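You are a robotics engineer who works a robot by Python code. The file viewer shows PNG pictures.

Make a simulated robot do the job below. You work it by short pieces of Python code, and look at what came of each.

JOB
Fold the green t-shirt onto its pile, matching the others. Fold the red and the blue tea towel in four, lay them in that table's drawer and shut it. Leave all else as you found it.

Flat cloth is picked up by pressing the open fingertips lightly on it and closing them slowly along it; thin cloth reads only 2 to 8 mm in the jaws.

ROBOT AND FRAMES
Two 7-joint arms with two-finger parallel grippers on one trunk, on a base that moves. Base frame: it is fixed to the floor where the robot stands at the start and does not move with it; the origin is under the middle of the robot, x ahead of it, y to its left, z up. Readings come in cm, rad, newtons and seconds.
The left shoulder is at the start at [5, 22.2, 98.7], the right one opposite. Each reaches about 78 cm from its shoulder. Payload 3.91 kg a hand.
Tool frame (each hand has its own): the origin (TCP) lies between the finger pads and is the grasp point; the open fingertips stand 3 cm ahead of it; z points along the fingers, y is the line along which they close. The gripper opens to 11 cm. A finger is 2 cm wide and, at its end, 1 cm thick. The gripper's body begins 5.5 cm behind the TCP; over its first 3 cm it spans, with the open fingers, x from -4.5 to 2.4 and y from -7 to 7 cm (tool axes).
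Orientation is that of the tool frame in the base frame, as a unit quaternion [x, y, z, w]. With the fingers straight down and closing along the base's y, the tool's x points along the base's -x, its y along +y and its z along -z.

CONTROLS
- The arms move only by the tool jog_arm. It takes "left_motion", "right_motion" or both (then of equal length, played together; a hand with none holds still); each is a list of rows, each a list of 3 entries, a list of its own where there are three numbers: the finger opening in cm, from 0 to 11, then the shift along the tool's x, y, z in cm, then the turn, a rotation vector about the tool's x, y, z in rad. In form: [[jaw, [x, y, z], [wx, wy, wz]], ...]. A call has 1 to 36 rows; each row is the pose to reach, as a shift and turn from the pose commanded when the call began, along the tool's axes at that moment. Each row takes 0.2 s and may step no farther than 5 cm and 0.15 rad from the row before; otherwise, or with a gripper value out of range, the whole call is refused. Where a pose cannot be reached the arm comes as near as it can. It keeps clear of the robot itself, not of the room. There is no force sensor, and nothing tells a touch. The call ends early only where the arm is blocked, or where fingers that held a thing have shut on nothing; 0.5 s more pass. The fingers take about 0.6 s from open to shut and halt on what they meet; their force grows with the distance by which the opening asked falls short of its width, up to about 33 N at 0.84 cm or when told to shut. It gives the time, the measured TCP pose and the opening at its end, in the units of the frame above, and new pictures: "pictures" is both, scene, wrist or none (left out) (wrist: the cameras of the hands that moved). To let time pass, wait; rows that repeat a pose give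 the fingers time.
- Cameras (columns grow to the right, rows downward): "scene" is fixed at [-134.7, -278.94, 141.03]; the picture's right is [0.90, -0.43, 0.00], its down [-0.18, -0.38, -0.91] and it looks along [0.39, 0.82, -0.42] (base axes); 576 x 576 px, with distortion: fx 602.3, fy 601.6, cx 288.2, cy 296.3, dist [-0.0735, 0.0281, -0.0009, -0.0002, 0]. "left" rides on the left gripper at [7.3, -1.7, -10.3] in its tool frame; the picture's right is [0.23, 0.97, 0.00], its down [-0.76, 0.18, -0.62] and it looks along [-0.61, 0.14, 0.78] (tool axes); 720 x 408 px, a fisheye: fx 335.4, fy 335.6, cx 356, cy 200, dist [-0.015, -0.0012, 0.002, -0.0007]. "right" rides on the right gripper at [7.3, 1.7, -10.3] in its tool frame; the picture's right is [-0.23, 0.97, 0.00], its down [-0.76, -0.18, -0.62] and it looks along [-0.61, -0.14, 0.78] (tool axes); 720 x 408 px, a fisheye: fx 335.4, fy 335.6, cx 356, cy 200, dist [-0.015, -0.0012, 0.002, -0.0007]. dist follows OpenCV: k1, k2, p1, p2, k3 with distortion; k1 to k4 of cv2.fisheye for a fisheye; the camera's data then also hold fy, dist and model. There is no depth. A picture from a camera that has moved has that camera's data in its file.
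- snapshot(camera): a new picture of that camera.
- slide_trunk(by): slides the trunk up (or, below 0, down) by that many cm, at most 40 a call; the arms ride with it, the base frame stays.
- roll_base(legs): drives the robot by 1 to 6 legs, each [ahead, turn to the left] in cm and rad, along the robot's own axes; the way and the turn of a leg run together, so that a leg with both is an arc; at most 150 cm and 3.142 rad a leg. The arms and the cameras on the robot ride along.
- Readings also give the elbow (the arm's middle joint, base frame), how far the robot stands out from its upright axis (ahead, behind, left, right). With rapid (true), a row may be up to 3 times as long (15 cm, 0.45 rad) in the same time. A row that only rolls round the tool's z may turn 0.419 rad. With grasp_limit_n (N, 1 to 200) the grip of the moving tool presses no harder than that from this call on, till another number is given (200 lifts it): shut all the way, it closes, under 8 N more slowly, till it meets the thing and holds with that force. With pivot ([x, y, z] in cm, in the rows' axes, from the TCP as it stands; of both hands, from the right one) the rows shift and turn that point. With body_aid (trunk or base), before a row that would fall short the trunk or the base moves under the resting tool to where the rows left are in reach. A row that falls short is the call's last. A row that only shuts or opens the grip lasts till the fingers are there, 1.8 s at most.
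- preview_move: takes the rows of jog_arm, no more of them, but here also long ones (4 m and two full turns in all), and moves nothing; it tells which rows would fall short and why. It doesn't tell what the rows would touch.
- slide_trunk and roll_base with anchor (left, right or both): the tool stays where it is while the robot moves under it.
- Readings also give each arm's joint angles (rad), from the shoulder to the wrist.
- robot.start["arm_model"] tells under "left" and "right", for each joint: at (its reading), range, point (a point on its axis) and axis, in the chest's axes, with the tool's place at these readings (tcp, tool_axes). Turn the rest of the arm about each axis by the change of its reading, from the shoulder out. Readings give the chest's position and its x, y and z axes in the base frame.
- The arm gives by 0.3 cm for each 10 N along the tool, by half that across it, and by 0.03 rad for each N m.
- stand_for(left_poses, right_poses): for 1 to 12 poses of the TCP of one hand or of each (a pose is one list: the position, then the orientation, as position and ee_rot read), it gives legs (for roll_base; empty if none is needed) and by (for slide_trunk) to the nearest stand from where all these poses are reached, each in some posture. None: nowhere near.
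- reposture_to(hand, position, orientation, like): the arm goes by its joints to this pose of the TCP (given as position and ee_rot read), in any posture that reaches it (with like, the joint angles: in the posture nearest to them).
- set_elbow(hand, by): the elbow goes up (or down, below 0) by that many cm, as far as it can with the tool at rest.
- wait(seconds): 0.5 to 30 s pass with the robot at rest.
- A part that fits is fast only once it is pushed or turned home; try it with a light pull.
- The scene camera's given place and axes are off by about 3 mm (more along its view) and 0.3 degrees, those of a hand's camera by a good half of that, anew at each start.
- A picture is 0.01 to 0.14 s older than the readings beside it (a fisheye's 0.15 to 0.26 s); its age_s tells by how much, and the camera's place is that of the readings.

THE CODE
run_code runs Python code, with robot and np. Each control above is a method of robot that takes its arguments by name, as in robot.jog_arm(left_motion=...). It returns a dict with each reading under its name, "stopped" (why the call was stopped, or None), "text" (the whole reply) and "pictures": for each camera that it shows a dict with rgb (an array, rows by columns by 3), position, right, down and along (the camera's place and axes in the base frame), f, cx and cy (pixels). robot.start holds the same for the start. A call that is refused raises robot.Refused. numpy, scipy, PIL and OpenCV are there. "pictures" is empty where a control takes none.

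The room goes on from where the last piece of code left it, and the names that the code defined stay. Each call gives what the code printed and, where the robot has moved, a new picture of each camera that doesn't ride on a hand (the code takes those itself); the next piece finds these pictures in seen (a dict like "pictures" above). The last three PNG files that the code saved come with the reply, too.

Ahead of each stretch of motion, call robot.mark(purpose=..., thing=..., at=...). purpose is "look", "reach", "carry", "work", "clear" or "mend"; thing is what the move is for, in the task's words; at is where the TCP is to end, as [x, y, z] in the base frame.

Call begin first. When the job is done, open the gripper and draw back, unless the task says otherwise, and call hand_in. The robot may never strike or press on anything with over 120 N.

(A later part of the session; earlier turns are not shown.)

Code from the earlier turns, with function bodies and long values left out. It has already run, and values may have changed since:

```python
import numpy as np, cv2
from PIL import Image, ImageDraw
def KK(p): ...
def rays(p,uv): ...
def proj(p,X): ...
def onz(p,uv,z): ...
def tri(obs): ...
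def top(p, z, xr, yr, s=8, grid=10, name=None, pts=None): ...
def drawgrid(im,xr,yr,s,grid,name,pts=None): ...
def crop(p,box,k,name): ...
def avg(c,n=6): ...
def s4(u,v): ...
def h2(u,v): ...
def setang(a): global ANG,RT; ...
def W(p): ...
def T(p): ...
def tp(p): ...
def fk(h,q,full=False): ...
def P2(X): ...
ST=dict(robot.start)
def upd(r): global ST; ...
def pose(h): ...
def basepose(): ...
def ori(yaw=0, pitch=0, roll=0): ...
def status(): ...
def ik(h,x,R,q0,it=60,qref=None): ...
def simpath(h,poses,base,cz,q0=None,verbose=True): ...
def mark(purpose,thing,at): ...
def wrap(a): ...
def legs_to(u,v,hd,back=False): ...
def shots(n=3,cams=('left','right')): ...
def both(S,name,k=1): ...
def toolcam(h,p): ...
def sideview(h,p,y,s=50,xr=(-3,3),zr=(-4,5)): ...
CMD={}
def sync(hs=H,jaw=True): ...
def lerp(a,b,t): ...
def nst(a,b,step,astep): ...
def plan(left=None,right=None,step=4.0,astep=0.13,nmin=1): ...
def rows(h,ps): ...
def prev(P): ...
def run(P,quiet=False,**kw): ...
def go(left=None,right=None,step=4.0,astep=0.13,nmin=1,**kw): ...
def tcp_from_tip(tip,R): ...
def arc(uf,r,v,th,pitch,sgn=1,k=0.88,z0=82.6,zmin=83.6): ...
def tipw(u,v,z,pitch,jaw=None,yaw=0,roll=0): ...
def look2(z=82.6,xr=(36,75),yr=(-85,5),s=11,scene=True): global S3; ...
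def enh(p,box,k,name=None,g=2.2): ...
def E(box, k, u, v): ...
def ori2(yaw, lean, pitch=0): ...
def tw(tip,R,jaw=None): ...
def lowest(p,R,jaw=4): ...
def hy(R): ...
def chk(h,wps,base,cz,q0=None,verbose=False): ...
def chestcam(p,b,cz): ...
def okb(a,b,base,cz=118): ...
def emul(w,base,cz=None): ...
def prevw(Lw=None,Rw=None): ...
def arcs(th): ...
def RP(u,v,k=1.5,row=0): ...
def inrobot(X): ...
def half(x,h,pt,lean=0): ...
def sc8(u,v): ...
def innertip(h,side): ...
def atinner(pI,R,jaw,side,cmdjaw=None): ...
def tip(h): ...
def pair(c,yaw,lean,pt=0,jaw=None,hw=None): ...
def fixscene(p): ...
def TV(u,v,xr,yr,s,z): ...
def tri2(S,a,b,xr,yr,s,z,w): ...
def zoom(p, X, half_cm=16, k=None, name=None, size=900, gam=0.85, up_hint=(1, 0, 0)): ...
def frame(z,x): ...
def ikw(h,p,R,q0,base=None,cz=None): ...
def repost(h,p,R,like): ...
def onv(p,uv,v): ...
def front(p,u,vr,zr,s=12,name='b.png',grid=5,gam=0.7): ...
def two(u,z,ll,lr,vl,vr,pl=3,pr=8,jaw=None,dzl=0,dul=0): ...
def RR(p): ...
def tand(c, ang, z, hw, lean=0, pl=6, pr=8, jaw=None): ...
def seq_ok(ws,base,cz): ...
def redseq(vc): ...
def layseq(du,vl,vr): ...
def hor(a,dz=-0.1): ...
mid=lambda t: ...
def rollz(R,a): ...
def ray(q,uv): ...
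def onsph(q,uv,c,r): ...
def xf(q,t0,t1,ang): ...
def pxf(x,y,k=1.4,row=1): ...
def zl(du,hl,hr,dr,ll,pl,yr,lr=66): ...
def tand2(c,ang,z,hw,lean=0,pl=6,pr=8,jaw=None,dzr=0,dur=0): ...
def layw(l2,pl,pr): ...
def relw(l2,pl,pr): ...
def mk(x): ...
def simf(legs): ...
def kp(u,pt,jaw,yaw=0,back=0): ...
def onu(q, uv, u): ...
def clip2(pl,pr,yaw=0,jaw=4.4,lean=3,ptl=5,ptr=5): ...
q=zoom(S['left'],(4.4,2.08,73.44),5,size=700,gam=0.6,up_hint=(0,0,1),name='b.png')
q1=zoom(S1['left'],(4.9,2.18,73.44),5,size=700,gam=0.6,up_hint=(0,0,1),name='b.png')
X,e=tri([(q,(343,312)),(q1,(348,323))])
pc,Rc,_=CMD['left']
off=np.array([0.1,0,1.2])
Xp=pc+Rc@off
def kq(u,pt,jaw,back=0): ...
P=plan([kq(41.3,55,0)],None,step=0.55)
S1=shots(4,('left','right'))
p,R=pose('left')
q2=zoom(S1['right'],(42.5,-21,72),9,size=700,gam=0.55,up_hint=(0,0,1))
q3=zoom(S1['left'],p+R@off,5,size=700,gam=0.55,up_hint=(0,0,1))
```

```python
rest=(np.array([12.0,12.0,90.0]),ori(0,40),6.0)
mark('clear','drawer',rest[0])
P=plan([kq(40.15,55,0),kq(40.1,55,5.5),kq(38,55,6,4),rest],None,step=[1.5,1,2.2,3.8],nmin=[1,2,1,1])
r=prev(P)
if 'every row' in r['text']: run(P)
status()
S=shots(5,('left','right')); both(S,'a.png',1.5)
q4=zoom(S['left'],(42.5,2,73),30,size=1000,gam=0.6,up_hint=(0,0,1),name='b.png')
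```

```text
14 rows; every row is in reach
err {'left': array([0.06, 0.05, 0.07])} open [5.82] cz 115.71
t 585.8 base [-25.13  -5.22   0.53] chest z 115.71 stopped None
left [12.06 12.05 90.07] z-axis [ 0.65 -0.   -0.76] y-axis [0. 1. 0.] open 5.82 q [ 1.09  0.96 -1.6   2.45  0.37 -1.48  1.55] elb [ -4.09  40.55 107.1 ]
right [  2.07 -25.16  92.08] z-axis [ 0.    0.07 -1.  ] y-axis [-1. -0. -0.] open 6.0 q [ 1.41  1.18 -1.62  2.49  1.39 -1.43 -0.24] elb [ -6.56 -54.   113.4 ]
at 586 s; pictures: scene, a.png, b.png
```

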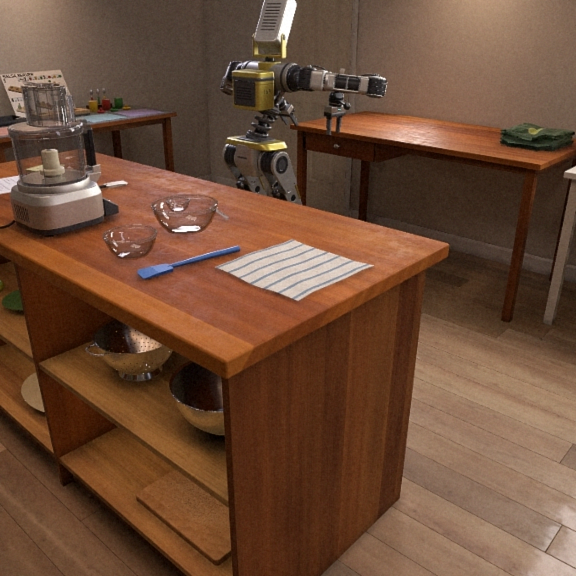

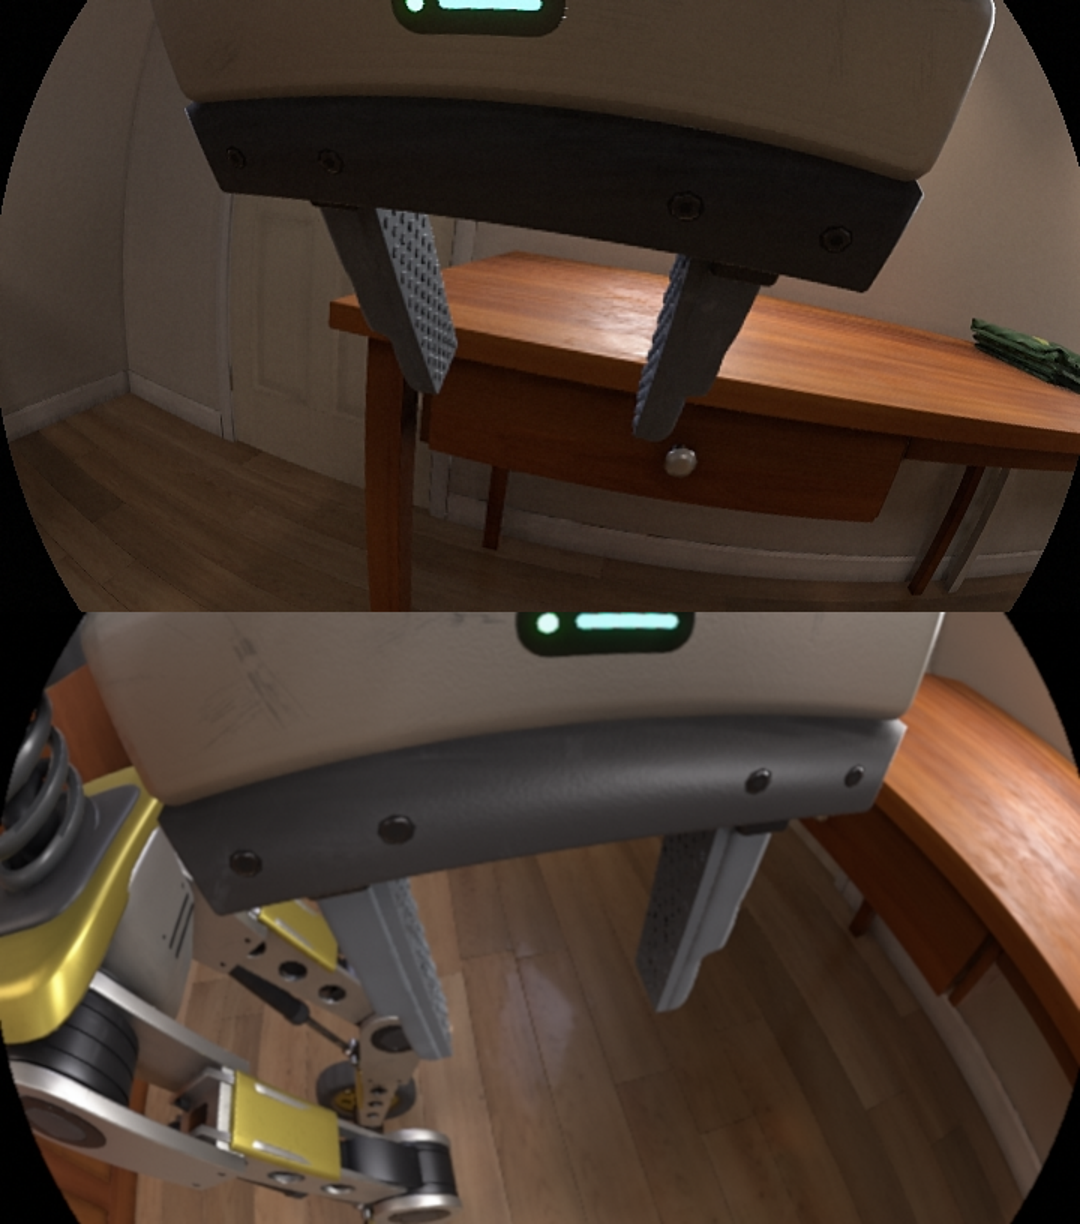

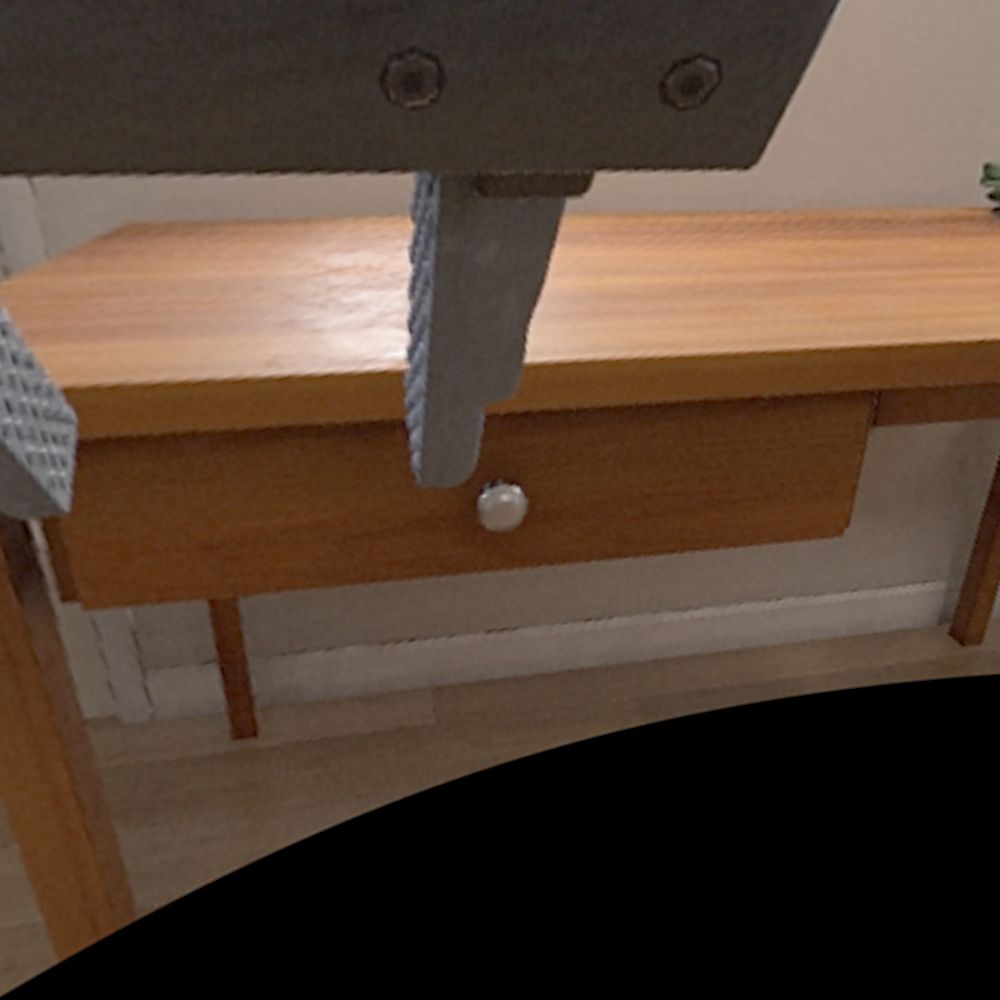

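```python
q5=zoom(S['right'],(42.5,-21,72),9,size=700,gam=0.55,up_hint=(0,0,1))
q6=zoom(S['left'],(87,-92,86),24,size=700,gam=0.6,up_hint=(0,0,1))
Image.fromarray(np.hstack([q2['rgb'],q5['rgb'],q6['rgb']])).save('b.png')
s0=robot.start['pictures']['scene']['rgb']; s1=avg('scene',8)['rgb']
def cr(im,box,k): 
    I=Image.fromarray(np.asarray(im).astype(np.uint8)).crop(box); I=I.resize((I.width*k,I.height*k),Image.BICUBIC); return (255*(np.array(I)/255.)**0.7).astype(np.uint8)
Image.fromarray(np.vstack([cr(s0,(280,100,576,190),5),cr(s1,(280,100,576,190),5)])).save('s.png')
Image.fromarray(np.hstack([s0,s1.astype(np.uint8)])).save('a.png')
print(onz(q4,(502,507),73.44), onz(q5,(378,470),68.2), onz(q2,(378,470),68.2))
```

```text
[[40.55  2.24 73.44]] [[ 42.58 -21.77  68.2 ]] [[ 42.58 -21.77  68.2 ]]
at 586 s; pictures: s.png, a.png
```

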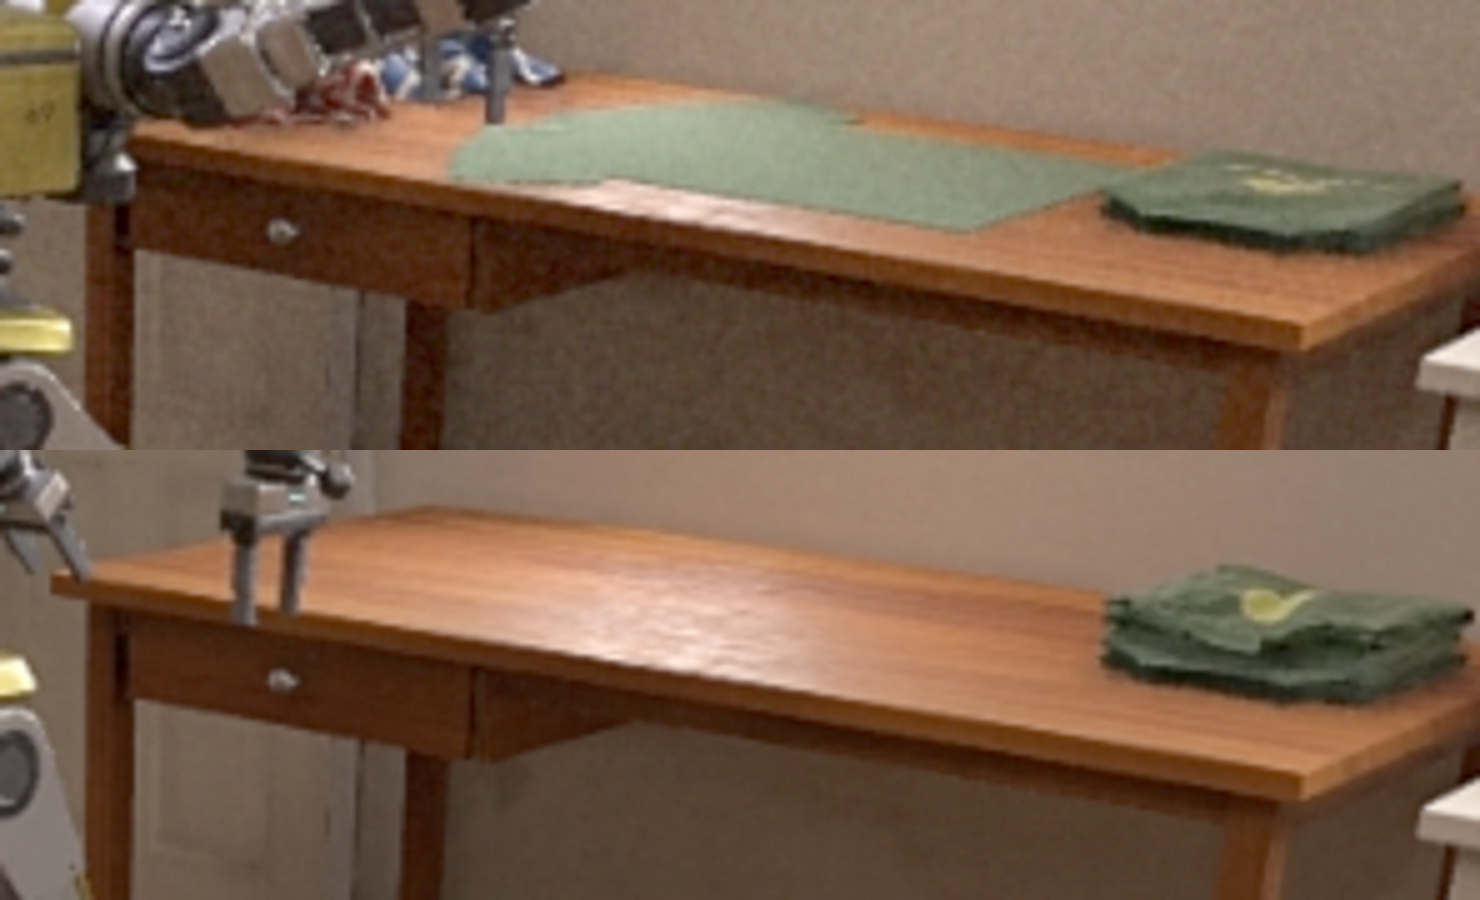

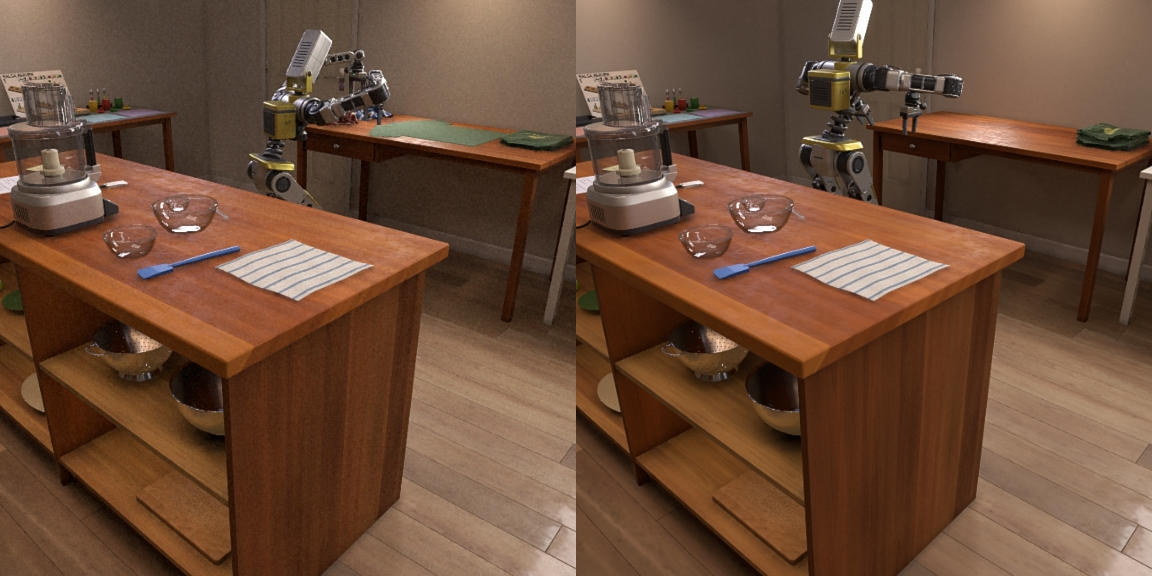

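```python
Image.fromarray(np.hstack([q2['rgb'],q5['rgb']])).resize((1000,500)).save('c.png')
Image.fromarray(q6['rgb'][150:550]).save('d.png')
```

```text
at 586 s; pictures: c.png, d.png
```

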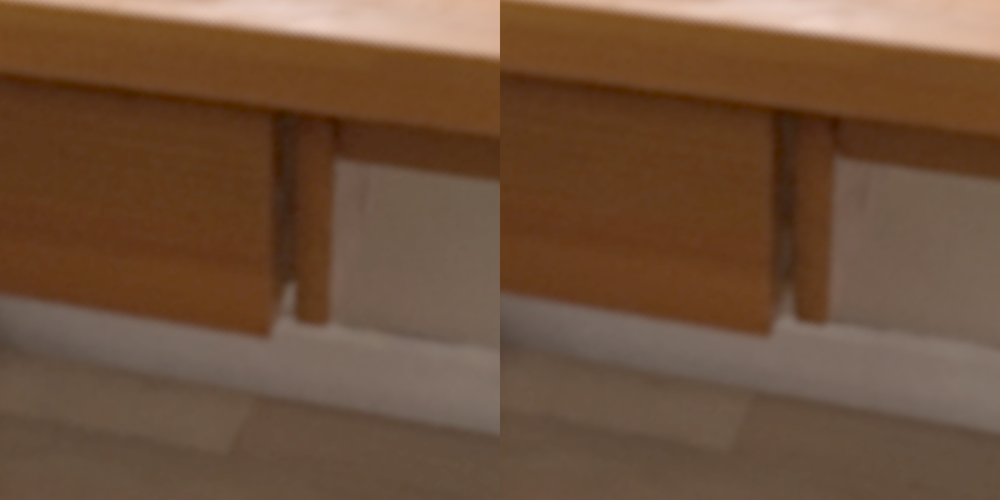

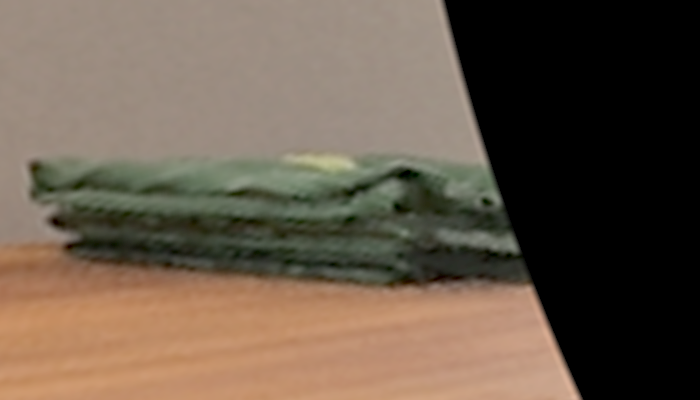

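Request:
hand_in()

```text
Handed in.
```

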